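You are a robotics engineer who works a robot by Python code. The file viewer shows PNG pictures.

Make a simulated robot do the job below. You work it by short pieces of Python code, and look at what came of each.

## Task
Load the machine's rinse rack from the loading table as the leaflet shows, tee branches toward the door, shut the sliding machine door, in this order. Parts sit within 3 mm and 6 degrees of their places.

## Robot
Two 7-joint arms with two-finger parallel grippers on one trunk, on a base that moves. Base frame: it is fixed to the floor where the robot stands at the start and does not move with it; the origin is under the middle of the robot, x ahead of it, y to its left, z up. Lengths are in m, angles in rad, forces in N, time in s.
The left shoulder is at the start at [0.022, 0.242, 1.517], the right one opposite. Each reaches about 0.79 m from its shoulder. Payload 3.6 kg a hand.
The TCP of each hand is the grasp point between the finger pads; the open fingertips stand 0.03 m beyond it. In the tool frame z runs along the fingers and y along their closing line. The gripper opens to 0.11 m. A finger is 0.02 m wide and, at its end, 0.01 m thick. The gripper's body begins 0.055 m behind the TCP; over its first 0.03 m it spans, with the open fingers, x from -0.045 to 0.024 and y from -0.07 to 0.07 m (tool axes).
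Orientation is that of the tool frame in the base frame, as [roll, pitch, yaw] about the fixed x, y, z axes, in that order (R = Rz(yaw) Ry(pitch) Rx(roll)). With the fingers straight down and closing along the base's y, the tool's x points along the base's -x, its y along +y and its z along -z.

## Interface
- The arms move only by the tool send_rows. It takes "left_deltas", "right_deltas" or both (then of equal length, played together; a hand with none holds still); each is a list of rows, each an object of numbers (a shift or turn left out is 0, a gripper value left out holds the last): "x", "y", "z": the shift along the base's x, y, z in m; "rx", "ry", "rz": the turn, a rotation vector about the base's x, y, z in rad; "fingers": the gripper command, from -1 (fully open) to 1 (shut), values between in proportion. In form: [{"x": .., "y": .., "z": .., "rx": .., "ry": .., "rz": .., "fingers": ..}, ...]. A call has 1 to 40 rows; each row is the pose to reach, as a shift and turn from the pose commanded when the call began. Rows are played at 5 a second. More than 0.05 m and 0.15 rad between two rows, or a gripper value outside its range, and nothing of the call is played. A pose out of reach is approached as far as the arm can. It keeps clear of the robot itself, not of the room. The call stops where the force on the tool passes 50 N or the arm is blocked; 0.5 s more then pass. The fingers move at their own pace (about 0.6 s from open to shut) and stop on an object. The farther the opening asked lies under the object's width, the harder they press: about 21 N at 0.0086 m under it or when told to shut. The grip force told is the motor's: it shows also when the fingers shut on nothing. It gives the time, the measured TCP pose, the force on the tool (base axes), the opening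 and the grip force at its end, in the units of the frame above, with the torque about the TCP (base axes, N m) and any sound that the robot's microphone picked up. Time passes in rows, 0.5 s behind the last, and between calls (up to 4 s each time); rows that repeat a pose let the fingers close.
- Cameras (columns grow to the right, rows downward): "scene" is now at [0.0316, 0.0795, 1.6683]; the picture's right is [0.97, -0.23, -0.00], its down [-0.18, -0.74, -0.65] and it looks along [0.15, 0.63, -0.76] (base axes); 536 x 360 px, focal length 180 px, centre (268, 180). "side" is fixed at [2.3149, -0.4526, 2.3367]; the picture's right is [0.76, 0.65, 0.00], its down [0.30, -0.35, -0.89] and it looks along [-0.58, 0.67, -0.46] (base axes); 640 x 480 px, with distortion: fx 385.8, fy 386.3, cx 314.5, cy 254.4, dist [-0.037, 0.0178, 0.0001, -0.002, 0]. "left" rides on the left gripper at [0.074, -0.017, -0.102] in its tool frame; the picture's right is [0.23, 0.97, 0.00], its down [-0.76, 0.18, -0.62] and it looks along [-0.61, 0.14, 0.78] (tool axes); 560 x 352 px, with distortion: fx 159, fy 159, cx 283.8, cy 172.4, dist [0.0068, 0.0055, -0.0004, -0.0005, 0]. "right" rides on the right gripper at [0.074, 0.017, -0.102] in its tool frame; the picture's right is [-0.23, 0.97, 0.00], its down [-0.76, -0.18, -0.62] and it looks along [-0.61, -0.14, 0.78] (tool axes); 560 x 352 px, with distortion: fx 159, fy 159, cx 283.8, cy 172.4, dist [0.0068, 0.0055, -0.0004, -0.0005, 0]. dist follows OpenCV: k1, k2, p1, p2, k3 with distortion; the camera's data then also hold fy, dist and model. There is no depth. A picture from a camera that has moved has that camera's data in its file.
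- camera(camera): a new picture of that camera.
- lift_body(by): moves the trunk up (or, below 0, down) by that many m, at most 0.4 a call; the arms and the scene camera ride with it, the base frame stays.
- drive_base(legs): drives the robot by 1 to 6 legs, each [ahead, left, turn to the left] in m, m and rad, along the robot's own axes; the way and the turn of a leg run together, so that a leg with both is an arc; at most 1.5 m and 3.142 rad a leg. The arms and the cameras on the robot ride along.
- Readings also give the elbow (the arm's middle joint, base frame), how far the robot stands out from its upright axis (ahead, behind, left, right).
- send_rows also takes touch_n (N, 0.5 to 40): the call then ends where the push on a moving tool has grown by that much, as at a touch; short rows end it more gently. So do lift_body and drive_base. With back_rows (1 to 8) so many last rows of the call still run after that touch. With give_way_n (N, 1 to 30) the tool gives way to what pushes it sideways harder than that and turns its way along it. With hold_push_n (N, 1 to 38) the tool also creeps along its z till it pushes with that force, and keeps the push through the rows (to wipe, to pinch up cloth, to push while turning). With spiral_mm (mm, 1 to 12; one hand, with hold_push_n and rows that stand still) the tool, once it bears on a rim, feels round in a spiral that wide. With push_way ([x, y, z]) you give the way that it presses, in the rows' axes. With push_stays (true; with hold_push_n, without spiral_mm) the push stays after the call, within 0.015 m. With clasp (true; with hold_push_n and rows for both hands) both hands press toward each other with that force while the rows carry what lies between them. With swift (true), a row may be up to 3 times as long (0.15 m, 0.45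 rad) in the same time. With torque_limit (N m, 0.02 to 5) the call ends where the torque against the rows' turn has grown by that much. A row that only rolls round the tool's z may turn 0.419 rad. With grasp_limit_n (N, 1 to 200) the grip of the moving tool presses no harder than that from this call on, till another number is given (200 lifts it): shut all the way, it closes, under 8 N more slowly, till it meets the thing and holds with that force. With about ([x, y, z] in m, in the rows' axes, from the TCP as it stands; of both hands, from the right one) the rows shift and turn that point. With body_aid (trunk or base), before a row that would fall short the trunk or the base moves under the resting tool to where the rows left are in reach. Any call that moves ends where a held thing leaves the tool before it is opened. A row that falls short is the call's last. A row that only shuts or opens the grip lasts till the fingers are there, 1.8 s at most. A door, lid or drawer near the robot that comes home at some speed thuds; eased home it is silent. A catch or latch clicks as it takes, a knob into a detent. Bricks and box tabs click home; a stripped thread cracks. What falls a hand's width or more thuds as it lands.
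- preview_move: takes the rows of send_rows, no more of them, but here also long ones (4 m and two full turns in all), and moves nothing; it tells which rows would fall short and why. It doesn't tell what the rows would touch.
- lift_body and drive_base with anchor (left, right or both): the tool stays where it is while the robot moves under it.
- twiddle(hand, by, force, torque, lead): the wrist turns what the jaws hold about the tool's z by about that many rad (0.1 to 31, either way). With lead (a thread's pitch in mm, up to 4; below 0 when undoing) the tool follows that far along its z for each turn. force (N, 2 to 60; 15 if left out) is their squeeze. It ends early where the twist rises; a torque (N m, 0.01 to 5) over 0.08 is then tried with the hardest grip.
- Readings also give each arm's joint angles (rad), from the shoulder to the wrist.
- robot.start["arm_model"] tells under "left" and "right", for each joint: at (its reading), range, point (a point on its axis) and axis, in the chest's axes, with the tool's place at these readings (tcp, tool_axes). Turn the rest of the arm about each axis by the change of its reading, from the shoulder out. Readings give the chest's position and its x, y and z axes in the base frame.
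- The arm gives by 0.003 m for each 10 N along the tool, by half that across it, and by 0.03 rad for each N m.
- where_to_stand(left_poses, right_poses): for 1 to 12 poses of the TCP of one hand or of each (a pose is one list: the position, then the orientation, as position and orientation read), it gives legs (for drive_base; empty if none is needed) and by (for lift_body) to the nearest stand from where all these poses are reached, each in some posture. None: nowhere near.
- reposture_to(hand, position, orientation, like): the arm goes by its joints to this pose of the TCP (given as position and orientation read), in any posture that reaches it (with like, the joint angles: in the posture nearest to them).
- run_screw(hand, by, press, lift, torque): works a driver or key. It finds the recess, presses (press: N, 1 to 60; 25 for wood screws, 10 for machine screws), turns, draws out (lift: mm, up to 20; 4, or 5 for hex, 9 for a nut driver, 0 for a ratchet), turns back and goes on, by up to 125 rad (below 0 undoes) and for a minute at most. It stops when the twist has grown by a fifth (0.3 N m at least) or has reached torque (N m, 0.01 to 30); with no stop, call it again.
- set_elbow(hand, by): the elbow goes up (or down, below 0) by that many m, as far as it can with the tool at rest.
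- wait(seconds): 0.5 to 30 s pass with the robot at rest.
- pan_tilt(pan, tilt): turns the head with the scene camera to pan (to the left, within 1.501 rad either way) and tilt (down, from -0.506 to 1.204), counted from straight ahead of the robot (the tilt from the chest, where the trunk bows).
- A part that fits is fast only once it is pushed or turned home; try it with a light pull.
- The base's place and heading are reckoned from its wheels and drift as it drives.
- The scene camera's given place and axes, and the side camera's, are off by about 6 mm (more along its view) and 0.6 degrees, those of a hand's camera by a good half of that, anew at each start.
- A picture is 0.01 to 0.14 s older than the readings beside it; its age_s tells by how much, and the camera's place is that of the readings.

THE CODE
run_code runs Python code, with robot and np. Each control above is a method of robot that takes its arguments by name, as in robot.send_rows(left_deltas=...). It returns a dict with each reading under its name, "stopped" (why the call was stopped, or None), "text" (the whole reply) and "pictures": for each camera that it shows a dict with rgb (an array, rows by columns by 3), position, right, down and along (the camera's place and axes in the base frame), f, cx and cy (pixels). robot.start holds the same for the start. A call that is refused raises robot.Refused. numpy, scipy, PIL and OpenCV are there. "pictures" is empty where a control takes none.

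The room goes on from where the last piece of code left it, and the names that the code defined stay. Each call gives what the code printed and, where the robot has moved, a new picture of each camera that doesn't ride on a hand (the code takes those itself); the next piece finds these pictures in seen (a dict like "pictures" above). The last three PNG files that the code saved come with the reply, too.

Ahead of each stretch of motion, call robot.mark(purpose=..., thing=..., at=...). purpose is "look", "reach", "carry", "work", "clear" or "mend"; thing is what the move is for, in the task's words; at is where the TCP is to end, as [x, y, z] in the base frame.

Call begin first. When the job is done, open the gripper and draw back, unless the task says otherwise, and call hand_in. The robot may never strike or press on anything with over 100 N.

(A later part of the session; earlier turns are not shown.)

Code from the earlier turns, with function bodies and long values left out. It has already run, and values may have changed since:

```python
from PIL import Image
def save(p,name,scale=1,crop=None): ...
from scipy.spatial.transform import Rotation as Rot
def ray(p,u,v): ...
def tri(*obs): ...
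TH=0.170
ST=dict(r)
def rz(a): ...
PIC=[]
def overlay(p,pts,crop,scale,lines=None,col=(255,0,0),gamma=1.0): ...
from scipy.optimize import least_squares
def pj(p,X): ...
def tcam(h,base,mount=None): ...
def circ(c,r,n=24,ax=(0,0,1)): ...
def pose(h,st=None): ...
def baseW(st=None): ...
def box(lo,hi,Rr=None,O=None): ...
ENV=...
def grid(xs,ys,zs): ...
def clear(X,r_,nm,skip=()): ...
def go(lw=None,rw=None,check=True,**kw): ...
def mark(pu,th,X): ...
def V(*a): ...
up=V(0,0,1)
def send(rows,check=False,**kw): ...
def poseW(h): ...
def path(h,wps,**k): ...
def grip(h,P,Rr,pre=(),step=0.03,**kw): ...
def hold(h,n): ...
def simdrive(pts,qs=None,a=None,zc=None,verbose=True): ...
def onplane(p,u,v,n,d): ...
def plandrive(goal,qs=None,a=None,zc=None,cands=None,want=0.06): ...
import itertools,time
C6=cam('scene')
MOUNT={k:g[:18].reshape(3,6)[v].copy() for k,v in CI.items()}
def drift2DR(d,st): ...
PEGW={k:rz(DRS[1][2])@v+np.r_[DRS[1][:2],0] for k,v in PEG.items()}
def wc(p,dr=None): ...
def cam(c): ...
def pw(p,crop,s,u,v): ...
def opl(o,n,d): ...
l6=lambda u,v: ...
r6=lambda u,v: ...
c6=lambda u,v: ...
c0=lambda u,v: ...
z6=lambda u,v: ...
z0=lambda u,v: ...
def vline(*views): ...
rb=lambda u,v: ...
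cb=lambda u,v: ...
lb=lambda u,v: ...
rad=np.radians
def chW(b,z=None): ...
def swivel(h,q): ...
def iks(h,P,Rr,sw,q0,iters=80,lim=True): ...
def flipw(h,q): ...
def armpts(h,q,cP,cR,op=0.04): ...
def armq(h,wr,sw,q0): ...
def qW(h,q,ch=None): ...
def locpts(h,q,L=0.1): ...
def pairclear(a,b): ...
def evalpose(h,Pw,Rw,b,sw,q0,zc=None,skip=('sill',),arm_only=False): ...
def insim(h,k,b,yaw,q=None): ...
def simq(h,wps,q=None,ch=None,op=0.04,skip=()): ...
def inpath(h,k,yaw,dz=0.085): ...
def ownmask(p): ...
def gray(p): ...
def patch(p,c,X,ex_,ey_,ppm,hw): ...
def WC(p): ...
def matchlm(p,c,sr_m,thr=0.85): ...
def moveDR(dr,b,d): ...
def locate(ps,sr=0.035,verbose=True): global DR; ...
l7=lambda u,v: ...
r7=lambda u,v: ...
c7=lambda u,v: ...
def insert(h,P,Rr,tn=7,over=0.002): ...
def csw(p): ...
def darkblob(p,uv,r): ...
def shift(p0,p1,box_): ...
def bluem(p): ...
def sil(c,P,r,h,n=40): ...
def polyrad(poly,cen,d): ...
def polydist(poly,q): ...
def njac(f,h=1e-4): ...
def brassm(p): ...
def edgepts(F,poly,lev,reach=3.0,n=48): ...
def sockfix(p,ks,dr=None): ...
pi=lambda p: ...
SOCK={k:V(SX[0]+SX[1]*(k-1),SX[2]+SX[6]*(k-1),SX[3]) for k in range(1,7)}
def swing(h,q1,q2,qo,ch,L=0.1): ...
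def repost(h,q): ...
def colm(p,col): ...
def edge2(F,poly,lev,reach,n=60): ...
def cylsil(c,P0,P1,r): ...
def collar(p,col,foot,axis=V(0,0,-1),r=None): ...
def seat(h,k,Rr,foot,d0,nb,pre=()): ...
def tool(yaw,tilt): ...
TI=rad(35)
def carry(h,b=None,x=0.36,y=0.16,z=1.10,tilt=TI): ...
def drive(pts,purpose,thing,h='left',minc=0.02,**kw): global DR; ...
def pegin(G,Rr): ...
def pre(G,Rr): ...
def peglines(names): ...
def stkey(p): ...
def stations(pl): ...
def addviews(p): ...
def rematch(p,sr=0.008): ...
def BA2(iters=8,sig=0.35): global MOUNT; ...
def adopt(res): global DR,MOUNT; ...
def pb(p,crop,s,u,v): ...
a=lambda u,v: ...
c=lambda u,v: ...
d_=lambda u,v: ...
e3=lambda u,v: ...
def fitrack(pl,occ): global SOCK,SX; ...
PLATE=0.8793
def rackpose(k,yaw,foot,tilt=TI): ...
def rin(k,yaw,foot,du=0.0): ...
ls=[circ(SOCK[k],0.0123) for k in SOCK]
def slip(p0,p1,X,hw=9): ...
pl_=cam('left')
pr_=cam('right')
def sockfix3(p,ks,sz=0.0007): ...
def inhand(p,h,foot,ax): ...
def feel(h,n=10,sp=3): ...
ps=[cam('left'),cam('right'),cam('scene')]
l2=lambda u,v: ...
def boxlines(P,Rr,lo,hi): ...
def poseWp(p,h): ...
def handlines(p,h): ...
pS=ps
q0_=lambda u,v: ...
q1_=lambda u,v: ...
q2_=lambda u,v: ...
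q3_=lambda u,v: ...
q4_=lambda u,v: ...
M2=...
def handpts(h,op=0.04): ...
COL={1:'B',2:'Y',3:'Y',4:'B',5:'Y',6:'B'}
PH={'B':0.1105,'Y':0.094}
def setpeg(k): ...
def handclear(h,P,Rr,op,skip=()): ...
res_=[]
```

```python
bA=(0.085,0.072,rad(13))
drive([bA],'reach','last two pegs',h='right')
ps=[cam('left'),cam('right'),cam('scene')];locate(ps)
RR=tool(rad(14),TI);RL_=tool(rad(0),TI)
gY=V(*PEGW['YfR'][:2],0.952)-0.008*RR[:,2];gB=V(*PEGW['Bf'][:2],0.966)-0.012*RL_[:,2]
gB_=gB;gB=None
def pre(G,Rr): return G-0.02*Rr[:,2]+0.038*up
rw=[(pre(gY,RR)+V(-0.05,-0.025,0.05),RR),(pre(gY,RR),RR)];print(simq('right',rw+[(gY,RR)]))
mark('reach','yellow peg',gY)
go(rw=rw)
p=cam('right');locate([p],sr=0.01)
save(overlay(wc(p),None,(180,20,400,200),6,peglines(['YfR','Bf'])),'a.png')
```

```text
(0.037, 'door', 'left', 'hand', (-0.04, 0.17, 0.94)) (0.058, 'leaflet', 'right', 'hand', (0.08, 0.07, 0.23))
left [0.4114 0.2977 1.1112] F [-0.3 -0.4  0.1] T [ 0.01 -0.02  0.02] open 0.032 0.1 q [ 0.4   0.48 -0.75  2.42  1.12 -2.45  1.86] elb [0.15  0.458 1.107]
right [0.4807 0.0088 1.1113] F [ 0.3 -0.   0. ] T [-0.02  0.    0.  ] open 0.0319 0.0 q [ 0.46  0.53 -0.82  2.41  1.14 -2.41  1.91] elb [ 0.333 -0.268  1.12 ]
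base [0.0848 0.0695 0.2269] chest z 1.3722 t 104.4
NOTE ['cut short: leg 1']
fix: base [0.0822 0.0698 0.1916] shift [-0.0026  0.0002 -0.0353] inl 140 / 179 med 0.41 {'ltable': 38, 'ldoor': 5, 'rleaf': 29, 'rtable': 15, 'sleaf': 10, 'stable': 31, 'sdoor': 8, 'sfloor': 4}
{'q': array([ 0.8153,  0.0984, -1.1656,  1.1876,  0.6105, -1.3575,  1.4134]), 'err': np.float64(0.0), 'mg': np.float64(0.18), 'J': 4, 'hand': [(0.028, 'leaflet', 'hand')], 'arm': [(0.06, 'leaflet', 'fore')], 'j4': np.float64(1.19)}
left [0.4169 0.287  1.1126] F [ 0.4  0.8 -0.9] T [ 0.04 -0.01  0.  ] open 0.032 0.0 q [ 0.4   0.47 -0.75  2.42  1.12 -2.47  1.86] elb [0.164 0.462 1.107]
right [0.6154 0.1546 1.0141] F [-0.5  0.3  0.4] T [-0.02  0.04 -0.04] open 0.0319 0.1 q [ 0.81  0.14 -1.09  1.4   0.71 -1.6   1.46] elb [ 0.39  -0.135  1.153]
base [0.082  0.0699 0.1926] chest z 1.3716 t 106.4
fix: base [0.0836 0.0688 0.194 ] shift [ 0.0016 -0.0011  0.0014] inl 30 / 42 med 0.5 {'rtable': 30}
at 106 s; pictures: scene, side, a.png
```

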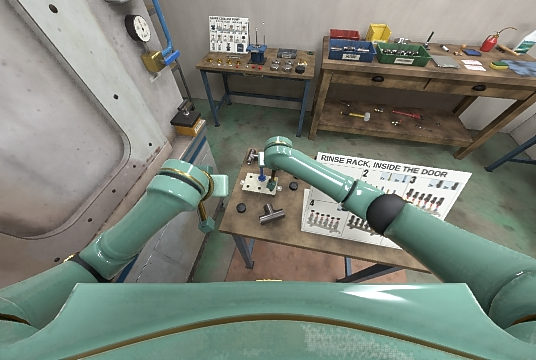

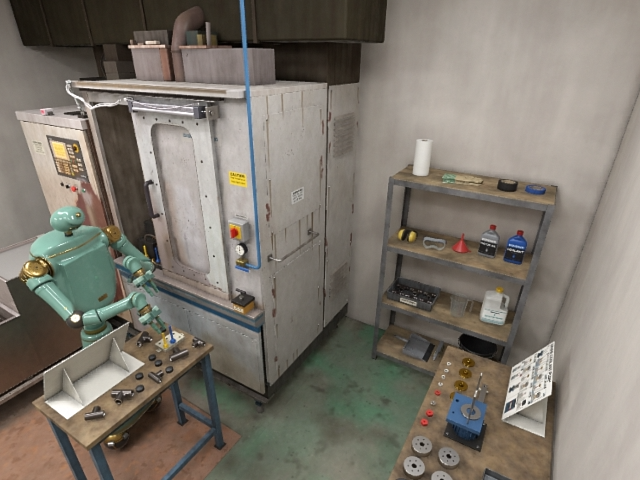

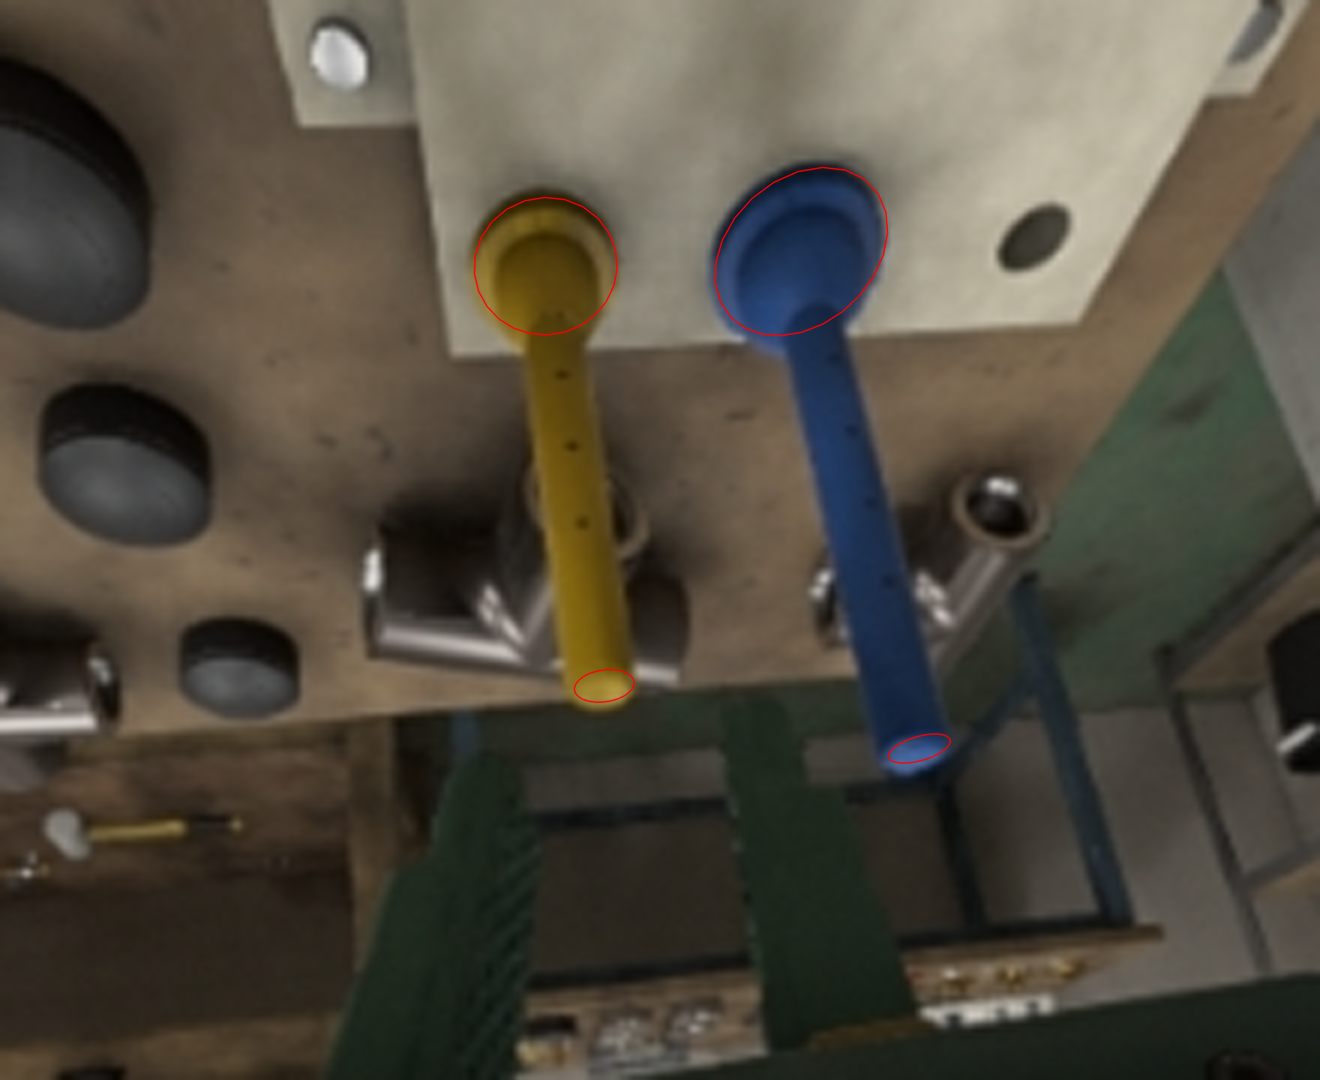

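```python
gY=gY+V(0,-0.0005,0)
grip('right',gY,RR)
pgR=cam('right');locate([pgR],sr=0.006);P,Rr=poseW('right');footR=Rr.T@(V(*PEGW['YfR'][:2],PLATE)-P);axR=Rr.T@up;print(P-gY,footR,collar(pgR,'Y',footR,axR))
def inhandp(p,foot,ax,r=0.0143):
    P,Rr=poseWp(p,p['name']);return [circ(P+Rr@foot,r,ax=Rr@ax)]
im0=overlay(wc(pgR),None,(230,50,340,160),7,inhandp(pgR,footR,axR))
rw=[(P+0.035*up,RR),(P+V(-0.06,-0.015,0.11),RR),(V(0.49,0.06,1.10),RR),carry('right',x=0.36,y=0.14,z=1.11)]
lw=[(pre(gB_,RL_)+V(-0.07,0.06,0.05),RL_),(pre(gB_,RL_),RL_)]
print(simq('right',rw),simq('left',lw+[(gB_,RL_)]))
if ST['right_opening']>0.008 and np.abs(ST['right_ft_force']).max()<6:
    mark('carry','yellow peg',rw[-1][0])
    send({'right':path('right',rw,step=0.038),'left':hold('left',6)+path('left',lw)},check=True)
    p=cam('left');locate([p],sr=0.01);save(overlay(wc(p),None,(180,20,400,200),6,peglines(['Bf'])),'b.png')
save(im0,'a.png')
```

```text
left [0.4183 0.2866 1.1126] F [-0.   1.  -0.2] T [ 0.02  0.02 -0.01] open 0.032 0.1 q [ 0.4   0.48 -0.75  2.42  1.12 -2.46  1.86] elb [0.163 0.457 1.109]
right [0.6286 0.1551 0.9595] F [-0.7  0.   0.5] T [ 0.05 -0.01 -0.01] open 0.0109 20.8 q [ 0.81  0.11 -1.16  1.2   0.61 -1.36  1.41] elb [ 0.387 -0.124  1.152]
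base [0.0836 0.0689 0.194 ] chest z 1.3722 t 108.6
fix: base [0.0817 0.069  0.1929] shift [-0.002   0.     -0.0011] inl 26 / 40 med 0.41 {'rtable': 26}
[-0.0014 -0.0005  0.0005] [0.0405 0.0007 0.069 ] (array([ 0.0389, -0.    ,  0.0702]), np.float64(0.0141), 0.18, 41)
{'q': array([ 0.4207,  0.4846, -0.8134,  2.4425,  1.1462, -2.5021,  1.9541]), 'err': np.float64(0.0001), 'mg': np.float64(0.07), 'J': 4, 'hand': [(0.042, 'leaflet', 'hand')], 'arm': [(0.163, 'ribs', 'upper')], 'j4': np.float64(1.27)} {'q': array([ 0.7591,  0.1313, -1.0074,  1.2609,  0.6348, -1.3355,  1.1246]), 'err': np.float64(0.0), 'mg': np.float64(0.18), 'J': 4, 'hand': [(0.088, 'table', 'hand')], 'arm': [(0.111, 'door', 'upper')], 'j4': np.float64(1.26)}
left [0.6131 0.2067 1.0309] F [ 0.3 -0.1 -0.5] T [ 0.01  0.01 -0.01] open 0.032 0.0 q [ 0.75  0.16 -0.93  1.46  0.72 -1.57  1.18] elb [0.273 0.382 1.145]
right [ 0.4611 -0.0016  1.1115] F [-1.   0.6 -0.2] T [-0.   -0.02  0.02] open 0.0109 21.4 q [ 0.42  0.49 -0.82  2.45  1.14 -2.5   1.96] elb [ 0.308 -0.265  1.112]
base [0.0816 0.0689 0.1929] chest z 1.3714 t 112.2
fix: base [0.0821 0.0713 0.1908] shift [ 0.0004  0.0024 -0.002 ] inl 19 / 30 med 0.49 {'ltable': 19}
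at 112 s; pictures: scene, side, b.png, a.png
```

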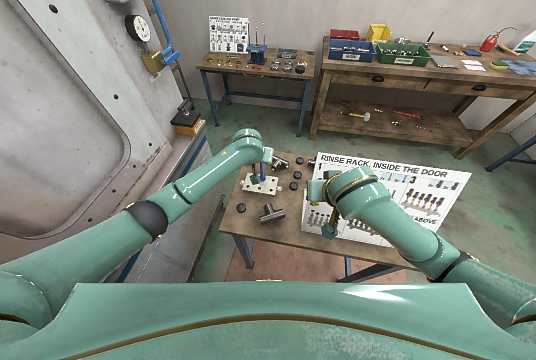

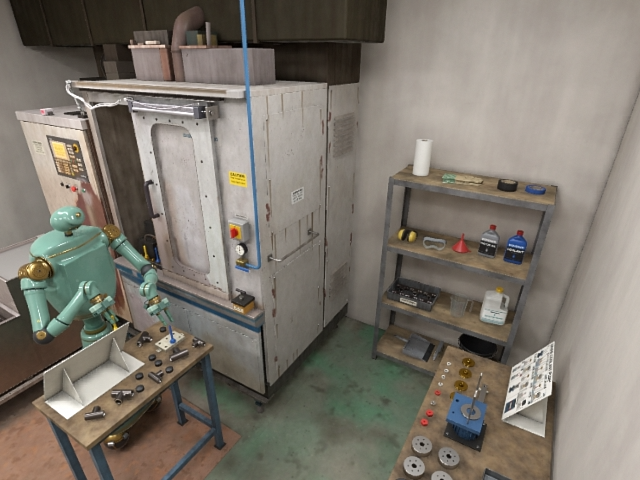

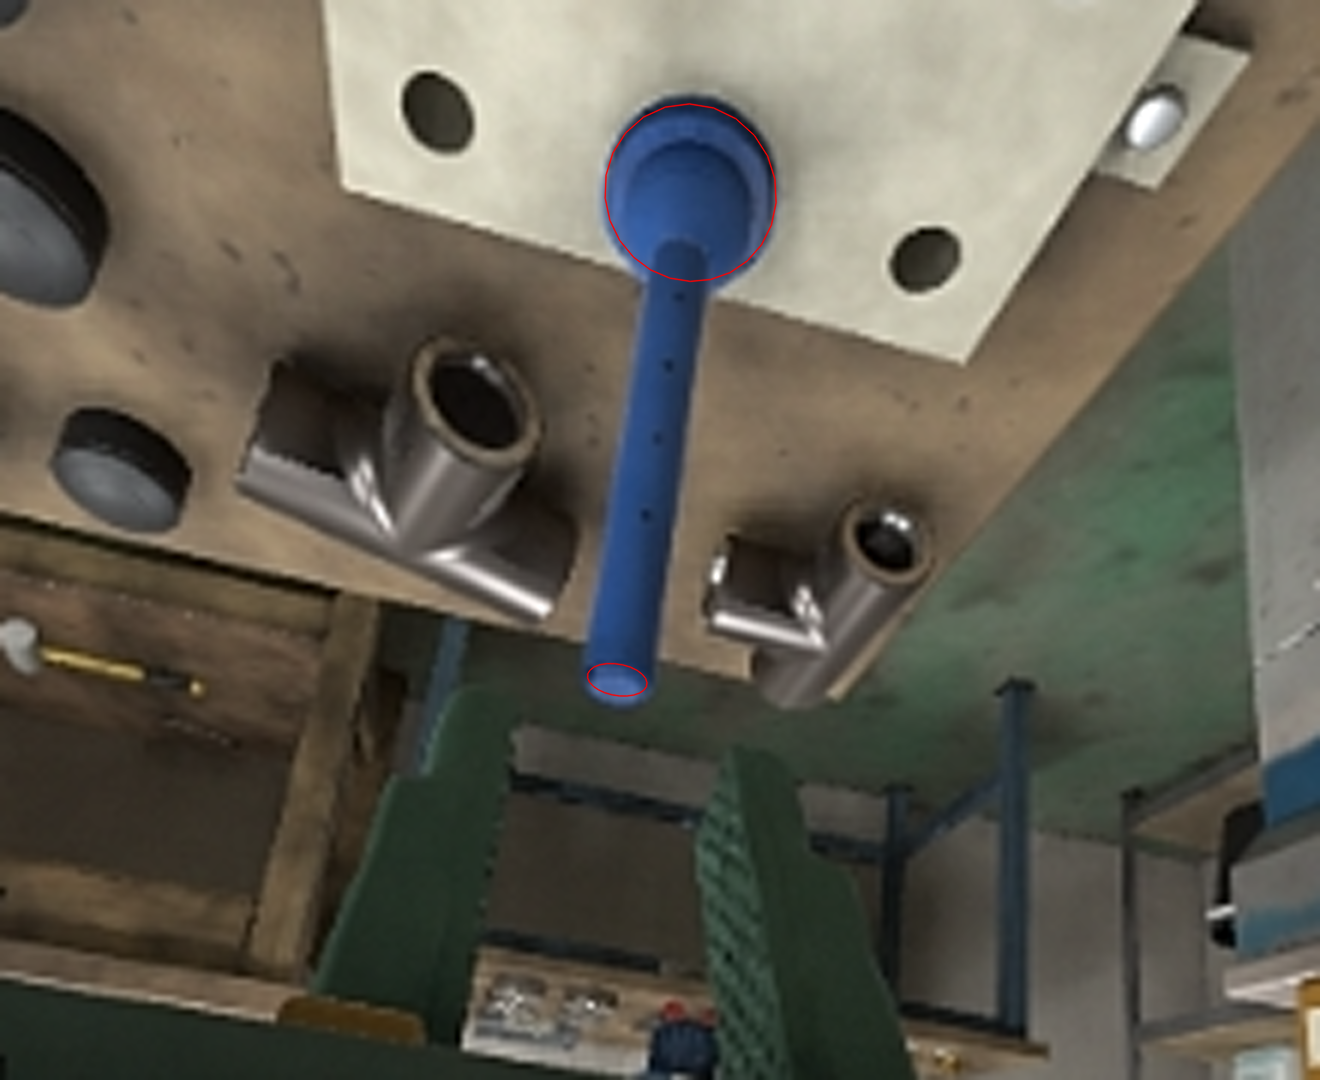

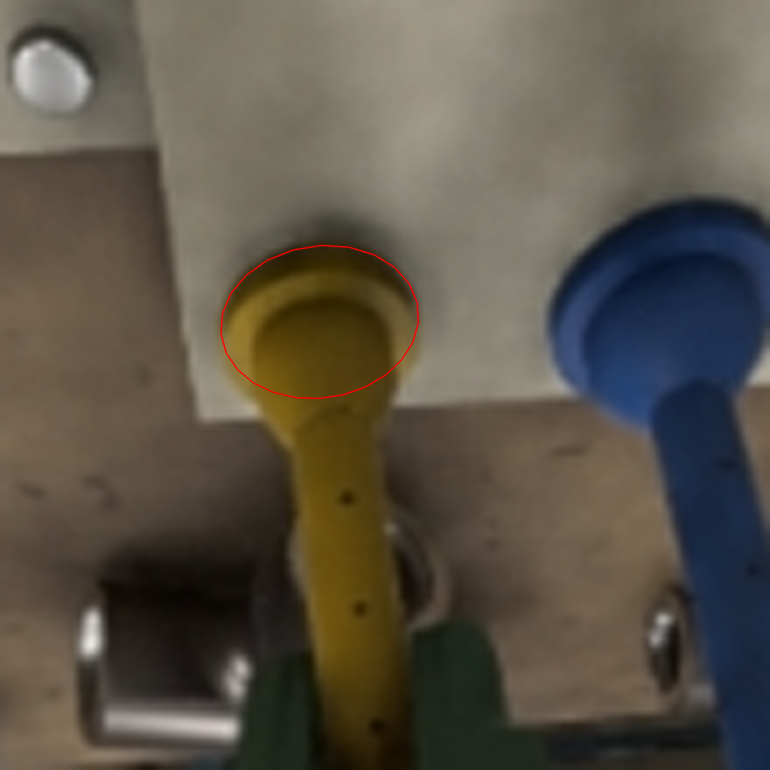

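```python
footR=V(0.0405,0.0002,0.069)
mark('reach','blue peg',gB_)
grip('left',gB_,RL_)
pgL=cam('left');locate([pgL],sr=0.006);P,Rr=poseW('left');footL=Rr.T@(V(*PEGW['Bf'][:2],PLATE)-P);axL=Rr.T@up;print(P-gB_,footL,collar(pgL,'B',footL,axL))
save(overlay(wc(pgL),None,(230,50,340,160),7,inhandp(pgL,footL,axL,0.0173)),'a.png')
lw=[(P+0.035*up,RL_),(P+V(-0.04,0.025,0.10),RL_),carry('left',x=0.37,y=0.14,z=1.125)]
if ST['left_opening']>0.008 and np.abs(ST['left_ft_force']).max()<6:
    mark('carry','blue peg',lw[-1][0]);send({'left':path('left',lw,step=0.038)},check=True)
ptab=[cam('left'),cam('right'),cam('scene')]
def rin(k,yaw,foot):
    T,Rr=rackpose(k,yaw,foot);bk=rz(rad(yaw))@V(-1,0,0);return [(T+0.085*bk+0.08*up,Rr),(T+0.012*bk+0.045*up,Rr),(T+0.03*up,Rr),(T,Rr)]
for b in [(-0.17,0.17,rad(90)),(-0.14,0.17,rad(92)),(-0.14,0.17,rad(98)),(-0.17,0.17,rad(96))]:
    print(b,simdrive([b],verbose=False)[0])
    for h,k,yw,ft in (('left',1,108,footL),('right',3,97,footR)):
        x=simq(h,rin(k,yw,ft),ch=chW(b),op=0.024);q=x.pop('q');print('  ',h,yw,*x.values())
```

```text
left [0.6259 0.206  0.9748] F [0.1 0.4 0.3] T [ 0.03 -0.03 -0.01] open 0.0109 20.7 q [ 0.75  0.12 -1.    1.25  0.63 -1.33  1.12] elb [0.278 0.367 1.142]
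right [0.4613 0.     1.1114] F [ 0.5  0.4 -0.1] T [ 0.    0.   -0.04] open 0.0109 20.5 q [ 0.42  0.49 -0.82  2.45  1.13 -2.5   1.96] elb [ 0.306 -0.261  1.113]
base [0.0821 0.0714 0.1908] chest z 1.3719 t 113.7
fix: base [0.0804 0.069  0.1951] shift [-0.0017 -0.0024  0.0043] inl 20 / 25 med 0.48 {'ltable': 20}
[-0.0017 -0.0008 -0.0011] [0.0473 0.0009 0.0833] (array([0.048 , 0.0004, 0.0828]), np.float64(0.0171), 0.3, 41)
left [0.4156 0.2777 1.1238] F [ 0.2 -0.   0.6] T [0. 0. 0.] open 0.0104 21.0 q [ 0.37  0.37 -0.69  2.43  1.17 -2.6   1.87] elb [0.164 0.43  1.094]
right [ 0.4601 -0.0007  1.1114] F [ 0.  -0.4 -1.8] T [0.04 0.02 0.  ] open 0.0109 20.9 q [ 0.42  0.49 -0.82  2.45  1.14 -2.5   1.96] elb [ 0.309 -0.266  1.108]
base [0.0805 0.0689 0.1951] chest z 1.3716 t 116.1
(-0.17, 0.17, np.float64(1.5707963267948966)) (0.045, 'door', 'left', 'hand', (-0.04, 0.17, 0.94))
   left 108 0.0 0.17 4 [(0.014, 'block', 'hand')] [(0.059, 'cabinet', 'fore')] 1.45
   right 97 0.0001 0.14 4 [(0.018, 'block', 'hand')] [(0.109, 'door', 'fore')] 1.01
(-0.14, 0.17, np.float64(1.6057029118347832)) (0.046, 'door', 'left', 'hand', (-0.03, 0.17, 1.02))
   left 108 0.0 0.17 4 [(0.014, 'block', 'hand')] [(0.068, 'cabinet', 'fore')] 1.43
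   right 97 0.0001 0.13 4 [(0.018, 'block', 'hand')] [(0.101, 'door', 'fore')] 0.94
(-0.14, 0.17, np.float64(1.710422666954443)) (0.041, 'door', 'left', 'hand', (-0.02, 0.17, 1.02))
   left 108 0.0 0.18 4 [(0.013, 'hose', 'hand')] [(0.101, 'latch', 'fore')] 1.29
   right 97 0.0001 0.14 4 [(0.018, 'block', 'hand')] [(0.085, 'door', 'fore')] 1.12
(-0.17, 0.17, np.float64(1.6755160819145565)) (0.041, 'door', 'left', 'hand', (-0.04, 0.17, 1.0))
   left 108 0.0 0.19 4 [(0.013, 'hose', 'hand')] [(0.065, 'cabinet', 'fore')] 1.31
   right 97 0.0001 0.15 4 [(0.018, 'block', 'hand')] [(0.094, 'door', 'fore')] 1.18
at 116 s; pictures: scene, side, a.png
```

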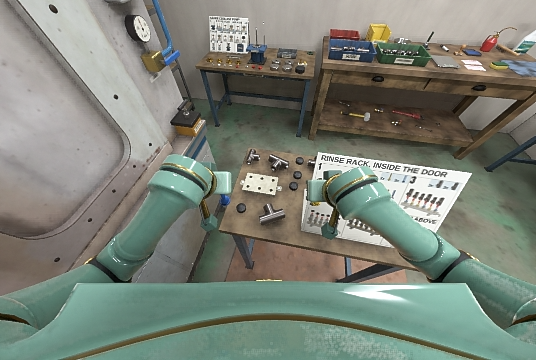

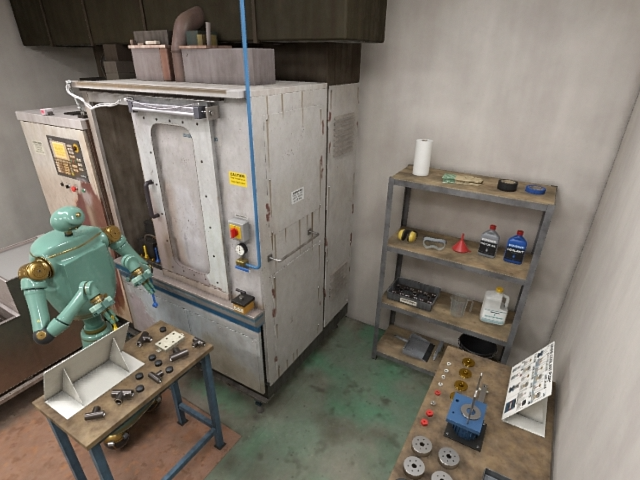

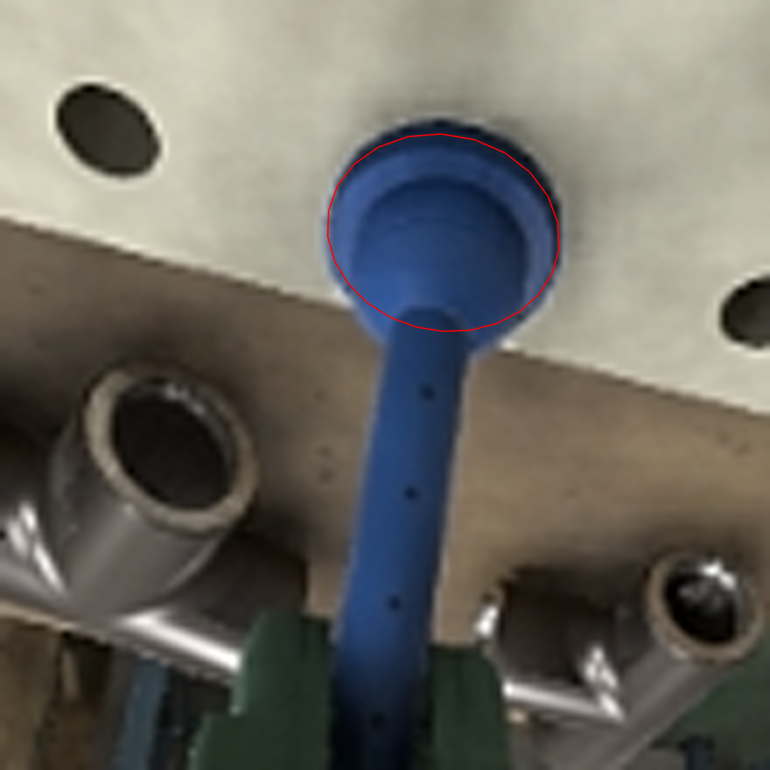

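```python
c=tcam('left',pgL,MOUNT['left']);hs=[]
for k in ('YfR','YfL'):
    uv=pj(wc(pgL),V(*PEGW[k][:2],PLATE))[0][0];o_,d_=ray(c,*darkblob(pgL,uv,11));hs.append((o_,d_))
for dz in (-0.002,-0.001,0,0.001):
    pts=[o_+d_*((footL+dz*axL-o_)@axL)/(d_@axL) for o_,d_ in hs];print(dz,np.linalg.norm(pts[0]-pts[1]),(pts[0]+pts[1])/2)
drive([(-0.16,0.168,rad(94))],'carry','last two pegs')
ps=[cam('left'),cam('right'),cam('scene')];locate(ps)
print(slip(pgL,ps[0],footL+0.03*axL),slip(pgR,ps[1],footR+0.03*axR))
for p in ps[:2]: print(sockfix(p,(1,3)))
save(np.vstack([overlay(wc(p),None,(80,30,480,220),3.5,ls,gamma=0.7) for p in ps[:2]]),'a.png')
save(np.hstack([overlay(wc(p),None,(250,50,330,200),7,inhandp(p,footL,axL,0.0173),gamma=0.7) for p in (pgL,ps[0])]),'b.png')
```

```text
-0.002 0.10108230239225413 [0.049  0.0009 0.0846]
-0.001 0.10035966674209623 [0.0492 0.0008 0.0832]
0 0.09963703109193832 [0.0494 0.0007 0.0819]
0.001 0.09891439544178043 [0.0496 0.0006 0.0805]
   (0.043, 'door', 'left', 'hand', (-0.03, 0.17, 0.98)) (0.073, 'wallR', 'left', 'hand', (-0.02, 0.16, 0.92))
left [-0.3215  0.5255  1.1259] F [ 0.1 -0.4  0.5] T [0. 0. 0.] open 0.0104 20.8 q [ 0.38  0.37 -0.7   2.43  1.18 -2.61  1.89] elb [-0.506  0.298  1.097]
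right [-0.0394  0.5335  1.1108] F [-0.  -0.2 -0.2] T [-0.01  0.03  0.  ] open 0.0109 20.7 q [ 0.42  0.49 -0.82  2.45  1.14 -2.5   1.96] elb [0.199 0.345 1.112]
base [-0.1587  0.1645  1.6371] chest z 1.3708 t 120.0
NOTE ['cut short: leg 1']
fix: base [-0.1527  0.1597  1.6442] shift [ 0.0059 -0.0048  0.0071] inl 12 / 14 med 0.59 {'sdoor': 6, 'sfloor': 5, 'smach': 1}
(np.float64(-1.5), np.float64(2.5), 0.38) (np.float64(-0.16666666666666666), np.float64(0.0), 0.63)
(array([-0.0001,  0.0024,  0.    ]), 0.1, 64)
(array([-0.0008,  0.0013,  0.    ]), 0.16, 96)
at 120 s; pictures: scene, side, a.png, b.png
```

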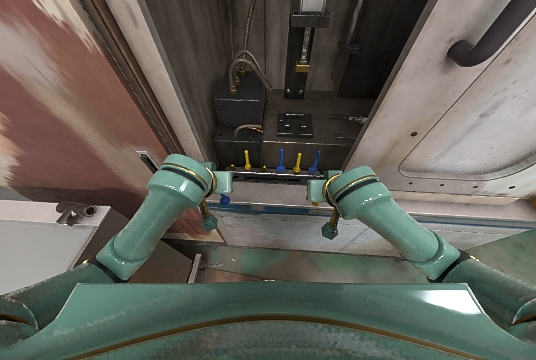

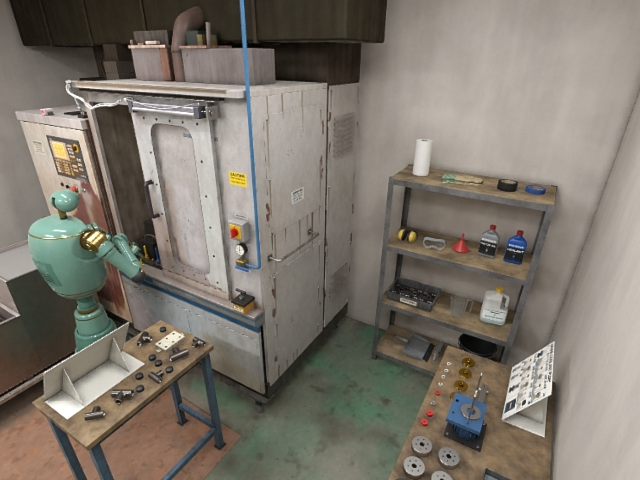

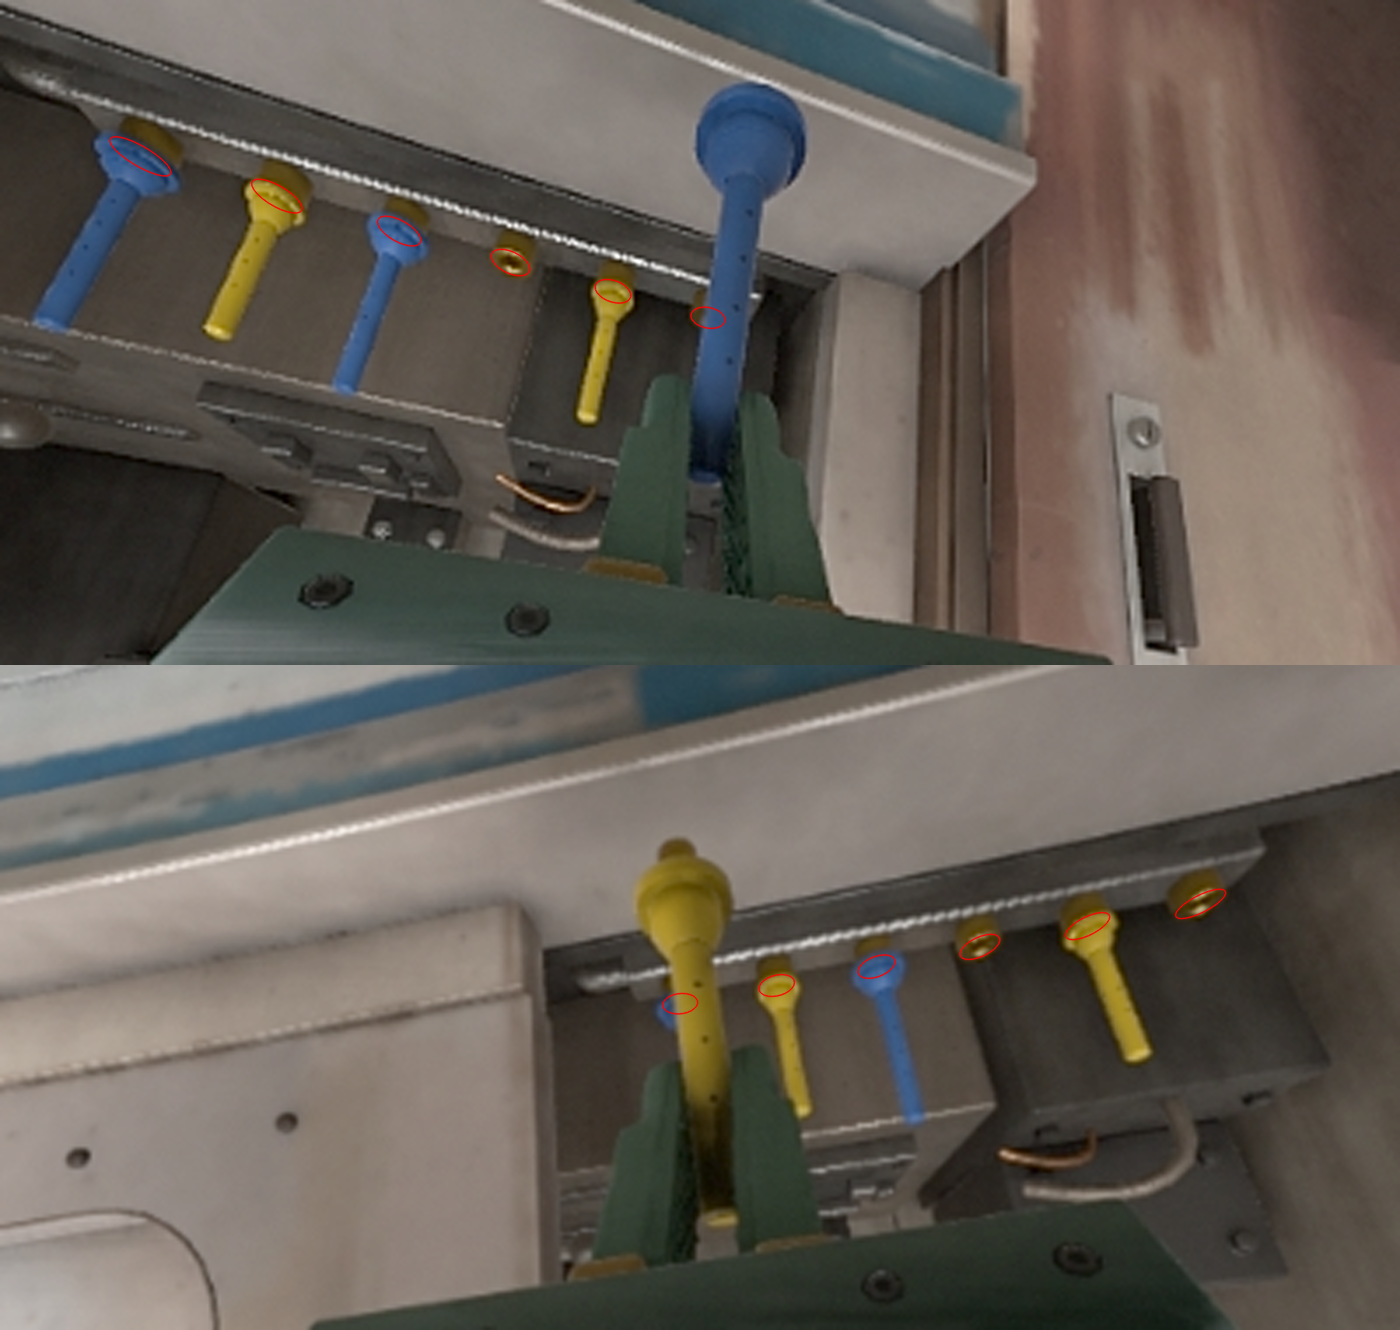

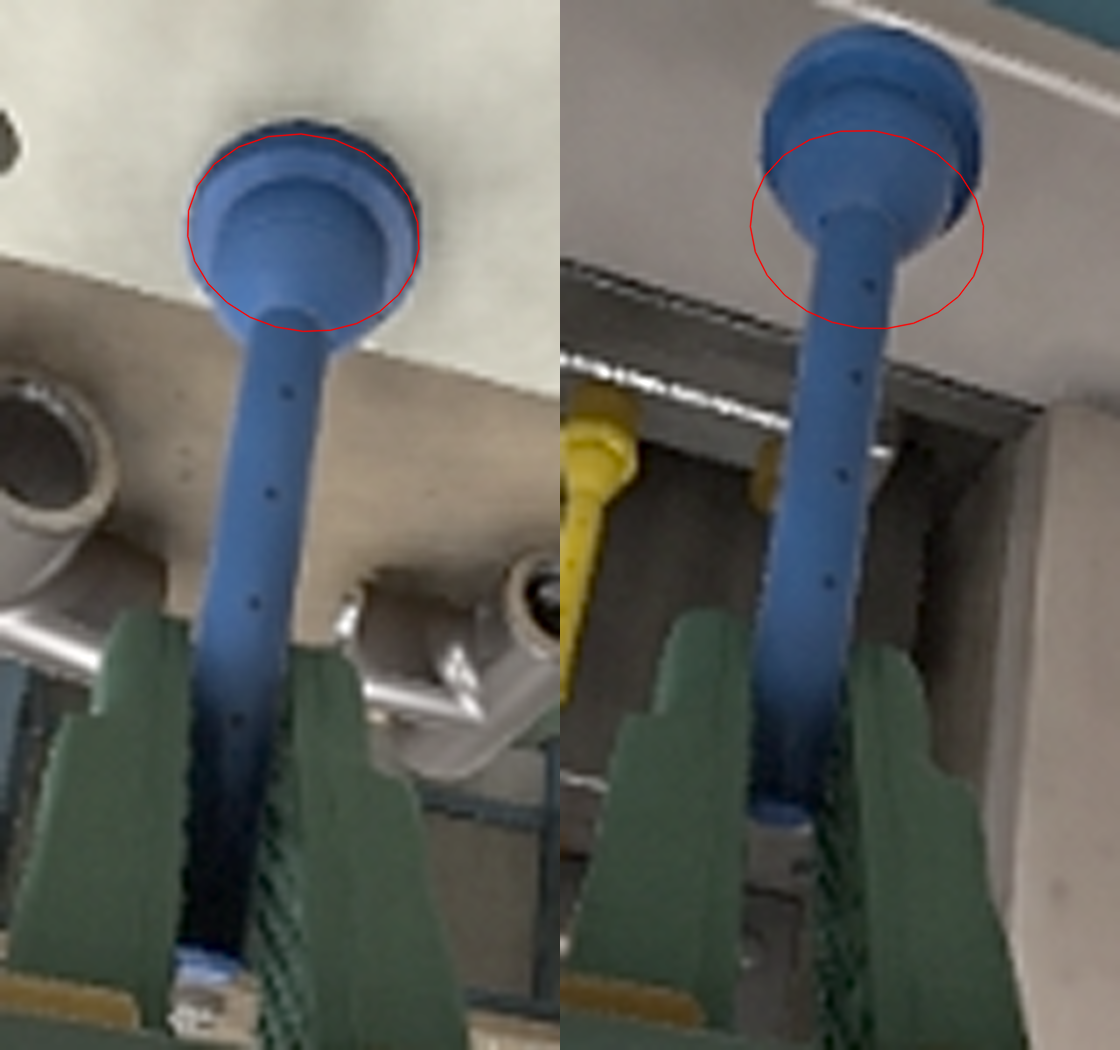

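```python
footL0=V(0.0493,0.0006,0.0827);c=tcam('left',pgL,MOUNT['left'])
def dotpx(p,u,v):
    G=gray(p);u0,v0=int(round(u)),int(round(v));w=G[v0-2:v0+3,u0-2:u0+3];m=np.clip(np.median(w)*0.9-w,0,None);yy,xx=np.mgrid[-2:3,-2:3];return V(u0+(m*xx).sum()/m.sum(),v0+(m*yy).sum()/m.sum())
cv_=lambda u,v:(250+(u+0.5)/7-0.5,50+(v+0.5)/7-0.5)
def oncyl(o,d,P0,ax,r):
    oo=o-P0;a_=d-(d@ax)*ax;b_=oo-(oo@ax)*ax;A_=a_@a_;B_=2*a_@b_;C_=b_@b_-r*r;return o+d*(-B_-np.sqrt(B_*B_-4*A_*C_))/(2*A_)
D3=np.array([oncyl(*ray(c,*dotpx(pgL,*cv_(*q))),footL0,axL,0.006) for q in [(287,392),(271,493),(255,602)]]);print((D3-footL0)@axL)
hz=(D3-footL0)@axL;D3=np.vstack([D3,D3[-1]+axL*(hz[-1]-hz[0])/2])
now=np.array([dotpx(ps[0],*cv_(*q)) for q in [(308,285),(296,376),(283,474),(269,581)]])
def pegpose(x):
    Rr=Rot.from_rotvec([x[4],x[2],0]).as_matrix()@Rot.from_rotvec(x[3]*axL).as_matrix();return footL0+V(x[0],x[5],x[1]),Rr
def colpts(p,c,foot,ax,reach=3):
    S=cylsil(c,foot,foot+0.003*ax,0.0171);q=edge2(colm(p,'B'),S,0.06,reach);cen=S.mean(0);sh=pj(c,foot+0.05*ax)[0][0]-cen;sh/=np.linalg.norm(sh);return q[((q-cen)/np.linalg.norm(q-cen,axis=1)[:,None])@sh<0.4]
x=np.r_[0.012,0.017,0,0,0,0]
for it in range(3):
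    ft,Rr=pegpose(x);q=colpts(ps[0],c,ft,Rr@axL,4 if it==0 else 1.5)
    def f(x):
        ft,Rr=pegpose(x);return np.r_[3*(pj(c,ft+(D3-footL0)@Rr.T)[0]-now).ravel(),polydist(cylsil(c,ft,ft+0.003*Rr@axL,0.0171),q)*(it>0),x[4]/0.01,x[5]/0.001]
    s_=least_squares(f,x,jac=njac(f),x_scale=[.001,.001,.01,.1,.01,.001]);x=s_.x;print(x,np.round(s_.fun[:8]/3,2),np.abs(s_.fun[8:-2]).mean())
ft,Rr=pegpose(x);axL1=Rr@axL;footL1=ft;print(ft,axL1,axL,'tip',ft+0.1105*axL1)
print('moved on the drive:',slip(ptab[0],ps[0],ft+0.035*axL1))
def pegmodel(P,Rr,ft,ax): return [circ(P+Rr@ft,0.0173,ax=Rr@ax),circ(P+Rr@(ft+0.1105*ax),0.006,ax=Rr@ax),circ(P+Rr@(ft-0.018*ax),0.006,ax=Rr@ax),np.array([P+Rr@ft,P+Rr@(ft+0.11*ax)])]
md=pegmodel(*poseW('left'),ft,axL1)
save(np.hstack([overlay(wc(ps[0]),None,(250,40,330,190),7,md,gamma=0.7),overlay(wc(ps[2]),None,(190,150,260,225),14,md,gamma=0.7)]),'a.png')
```

```text
[0.0346 0.0505 0.0669]
[ 0.0094  0.0213  0.0015 -0.2674 -0.0009  0.    ] [ 0.    0.02 -0.16 -0.15  0.24  0.23 -0.08 -0.1 ] 0.0
[ 0.0088  0.0192 -0.0282 -0.3017 -0.0028 -0.0004] [-0.1   0.19 -0.2  -0.15  0.26  0.18 -0.02 -0.13] 0.14137731482465013
[ 0.0088  0.0189 -0.0307 -0.3004 -0.0031 -0.0005] [-0.1   0.18 -0.2  -0.16  0.27  0.17 -0.01 -0.11] 0.1318313047099432
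[0.0581 0.0001 0.1016] [-0.5445 -0.0041 -0.8388] [-0.57   -0.0015 -0.8217] tip [-0.0021 -0.0003  0.0089]
moved on the drive: (np.float64(0.0), np.float64(-0.16666666666666666), 0.78)
at 120 s; pictures: a.png
```

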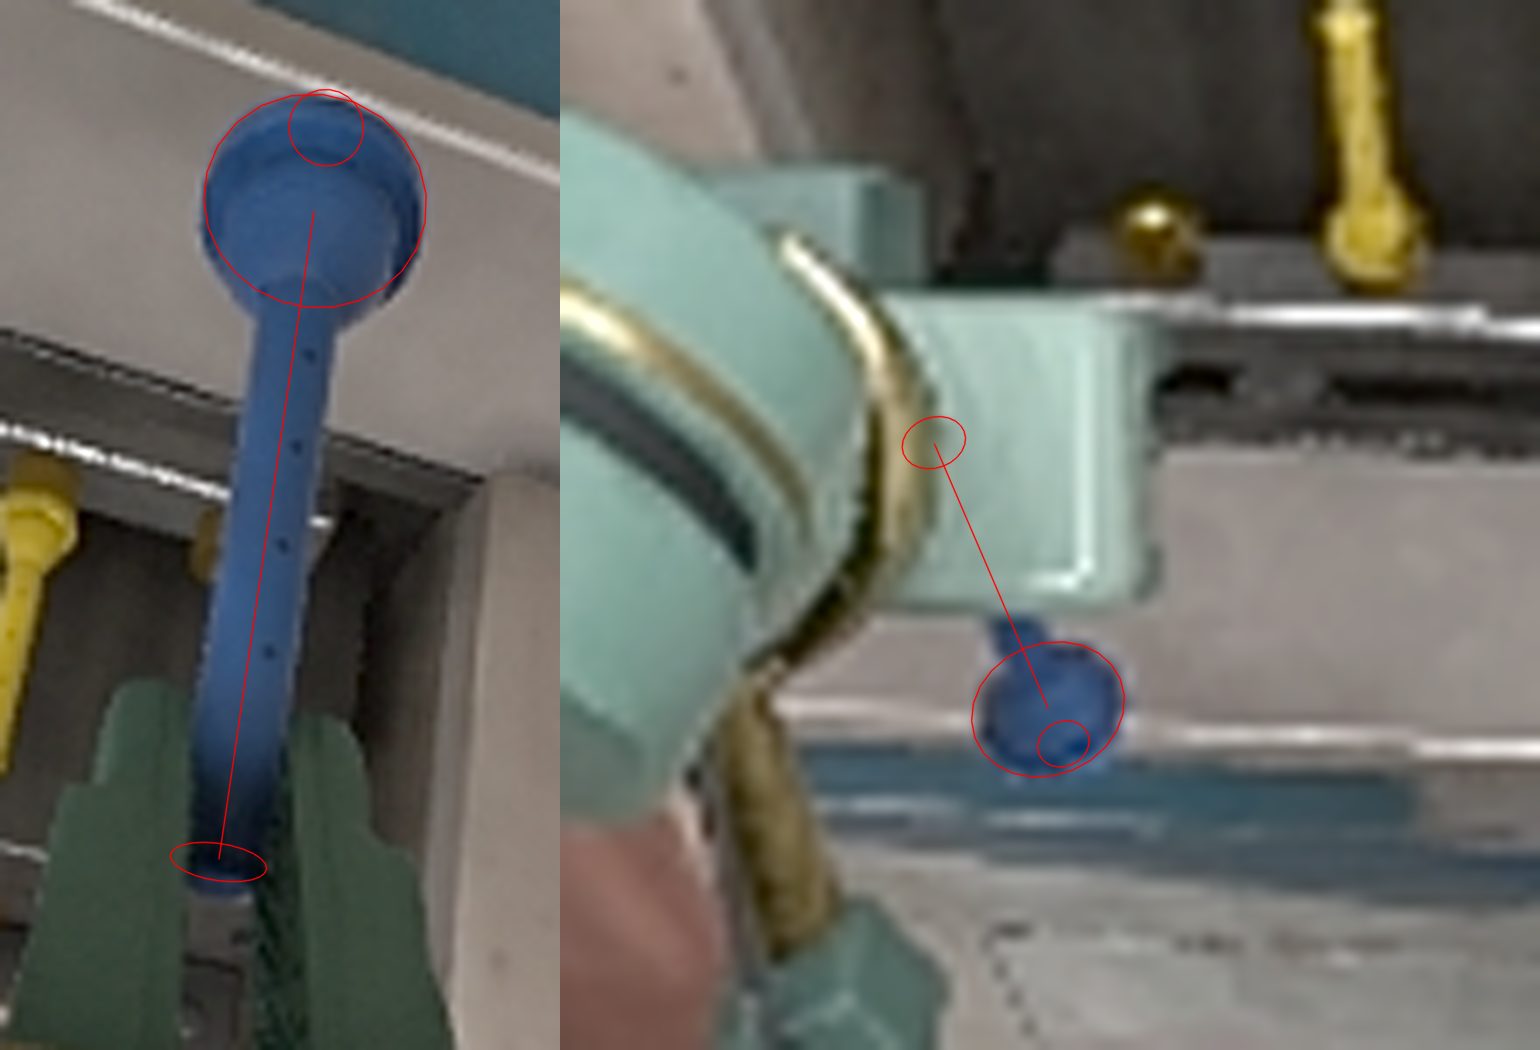

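```python
import inspect
print(baseW(), poseW('left')[0], poseW('right')[0])
for w in rin(1,108,footL1): print(w)
```

```text
[-0.1527  0.1597  1.6442] [-0.3183  0.5201  1.1256] [-0.0358  0.5297  1.1111]
(array([-0.3179,  0.6492,  1.1249]), array([[ 0.2531, -0.9511, -0.1772],
       [-0.7791, -0.309 ,  0.5455],
       [-0.5736,  0.    , -0.8192]]))
(array([-0.3405,  0.7186,  1.0899]), array([[ 0.2531, -0.9511, -0.1772],
       [-0.7791, -0.309 ,  0.5455],
       [-0.5736,  0.    , -0.8192]]))
(array([-0.3442,  0.73  ,  1.0749]), array([[ 0.2531, -0.9511, -0.1772],
       [-0.7791, -0.309 ,  0.5455],
       [-0.5736,  0.    , -0.8192]]))
(array([-0.3442,  0.73  ,  1.0449]), array([[ 0.2531, -0.9511, -0.1772],
       [-0.7791, -0.309 ,  0.5455],
       [-0.5736,  0.    , -0.8192]]))
at 120 s; pictures: none, as the robot has not moved
```

```python
def rin(k,yaw,foot,tilt=TI):
    T,Rr=rackpose(k,yaw,foot,tilt);bk=rz(rad(yaw))@V(-1,0,0);return [(T+0.085*bk+0.08*up,Rr),(T+0.012*bk+0.045*up,Rr),(T+0.03*up,Rr),(T,Rr)]
for yaw in (96,100,104,108,112,116):
    T,Rr=rackpose(1,yaw,footL1,rad(33))
    s=simq('left',rin(1,yaw,footL1,rad(33)),op=0.012,skip=('sill',))
    print(yaw,{k:v for k,v in s.items() if k!='q'},handclear('left',T,Rr,0.024))
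for yaw in (85,90,97):
    T,Rr=rackpose(3,yaw,footR)
    s=simq('right',rin(3,yaw,footR),op=0.012,skip=('sill',))
    print(yaw,{k:v for k,v in s.items() if k!='q'},handclear('right',T,Rr,0.032))
for k in ['post','block','hose','hose2','ram','box','pedestal','fixture','wallL','sill','door','cabinet']: print(k,ENV[k])
Image.fromarray(ps[2]['rgb']).resize((1072,720),Image.BICUBIC).save('a.png')
```

```text
96 {'err': np.float64(0.0), 'mg': np.float64(0.16), 'J': 4, 'hand': [(0.005, 'post', 'hand')], 'arm': [(0.053, 'cabinet', 'fore')], 'j4': np.float64(1.46)} [(0.006, 'post', 60), (0.015, 'hose', 94), (0.016, 'block', 94)]
100 {'err': np.float64(0.0), 'mg': np.float64(0.17), 'J': 4, 'hand': [(0.009, 'post', 'hand')], 'arm': [(0.056, 'cabinet', 'fore')], 'j4': np.float64(1.45)} [(0.009, 'post', 40), (0.014, 'hose', 94), (0.015, 'block', 94)]
104 {'err': np.float64(0.0), 'mg': np.float64(0.17), 'J': 4, 'hand': [(0.012, 'post', 'hand')], 'arm': [(0.058, 'cabinet', 'fore')], 'j4': np.float64(1.43)} [(0.012, 'post', 20), (0.013, 'block', 94), (0.013, 'hose', 94)]
108 {'err': np.float64(0.0001), 'mg': np.float64(0.17), 'J': 4, 'hand': [(0.014, 'block', 'hand')], 'arm': [(0.061, 'cabinet', 'fore')], 'j4': np.float64(1.42)} [(0.012, 'block', 94), (0.012, 'hose', 94), (0.015, 'post', 39)]
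112 {'err': np.float64(0.0001), 'mg': np.float64(0.18), 'J': 4, 'hand': [(0.014, 'block', 'hand')], 'arm': [(0.064, 'cabinet', 'fore')], 'j4': np.float64(1.39)} [(0.011, 'block', 94), (0.011, 'hose', 94), (0.017, 'post', 39)]
116 {'err': np.float64(0.0001), 'mg': np.float64(0.19), 'J': 4, 'hand': [(0.013, 'block', 'hand')], 'arm': [(0.067, 'cabinet', 'fore')], 'j4': np.float64(1.37)} [(0.01, 'block', 94), (0.011, 'hose', 94), (0.019, 'post', 19)]
85 {'err': np.float64(0.0002), 'mg': np.float64(0.14), 'J': 4, 'hand': [(0.016, 'block', 'hand')], 'arm': [(0.104, 'door', 'fore')], 'j4': np.float64(1.0)} [(0.014, 'block', 96), (0.031, 'peg2', 119), (0.031, 'peg4', 110)]
90 {'err': np.float64(0.0001), 'mg': np.float64(0.14), 'J': 4, 'hand': [(0.016, 'block', 'hand')], 'arm': [(0.099, 'door', 'fore')], 'j4': np.float64(1.05)} [(0.016, 'block', 96), (0.031, 'peg2', 113), (0.031, 'peg4', 110)]
97 {'err': np.float64(0.0001), 'mg': np.float64(0.14), 'J': 4, 'hand': [(0.018, 'block', 'hand')], 'arm': [(0.095, 'door', 'fore')], 'j4': np.float64(1.1)} [(0.018, 'block', 100), (0.028, 'peg4', 21), (0.031, 'peg2', 113)]
post (array([-0.458,  0.652,  0.9  ]), array([-0.406,  0.682,  2.2  ]), None, None)
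block (array([-0.411 ,  0.7765,  0.8   ]), array([-0.23 ,  1.1  ,  1.038]), None, None)
hose (array([-0.331,  0.775,  1.03 ]), array([-0.265,  0.82 ,  1.108]), None, None)
hose2 (array([-0.265,  0.8  ,  1.03 ]), array([-0.22 ,  0.835,  1.1  ]), None, None)
ram (array([-0.14,  0.9 ,  1.22]), array([-0.02,  1.1 ,  2.  ]), None, None)
box (array([-0.405,  0.853,  1.   ]), array([-0.228,  1.1  ,  1.24 ]), None, None)
pedestal (array([-0.222,  0.806,  0.8  ]), array([0.4  , 1.25 , 1.018]), None, None)
fixture (array([-0.165,  0.825,  1.   ]), array([-0.02 ,  0.97 ,  1.055]), None, None)
wallL (array([-0.47,  0.66,  0.8 ]), array([-0.425,  1.3  ,  2.2  ]), None, None)
sill (array([-0.47,  0.57,  0.  ]), array([0.95 , 0.675, 0.94 ]), None, None)
door (array([0.053, 0.629, 0.92 ]), array([0.7  , 0.659, 2.2  ]), None, None)
cabinet (array([-1.4  ,  0.595,  0.   ]), array([-0.47,  1.  ,  1.95]), None, None)
at 120 s; pictures: a.png
```

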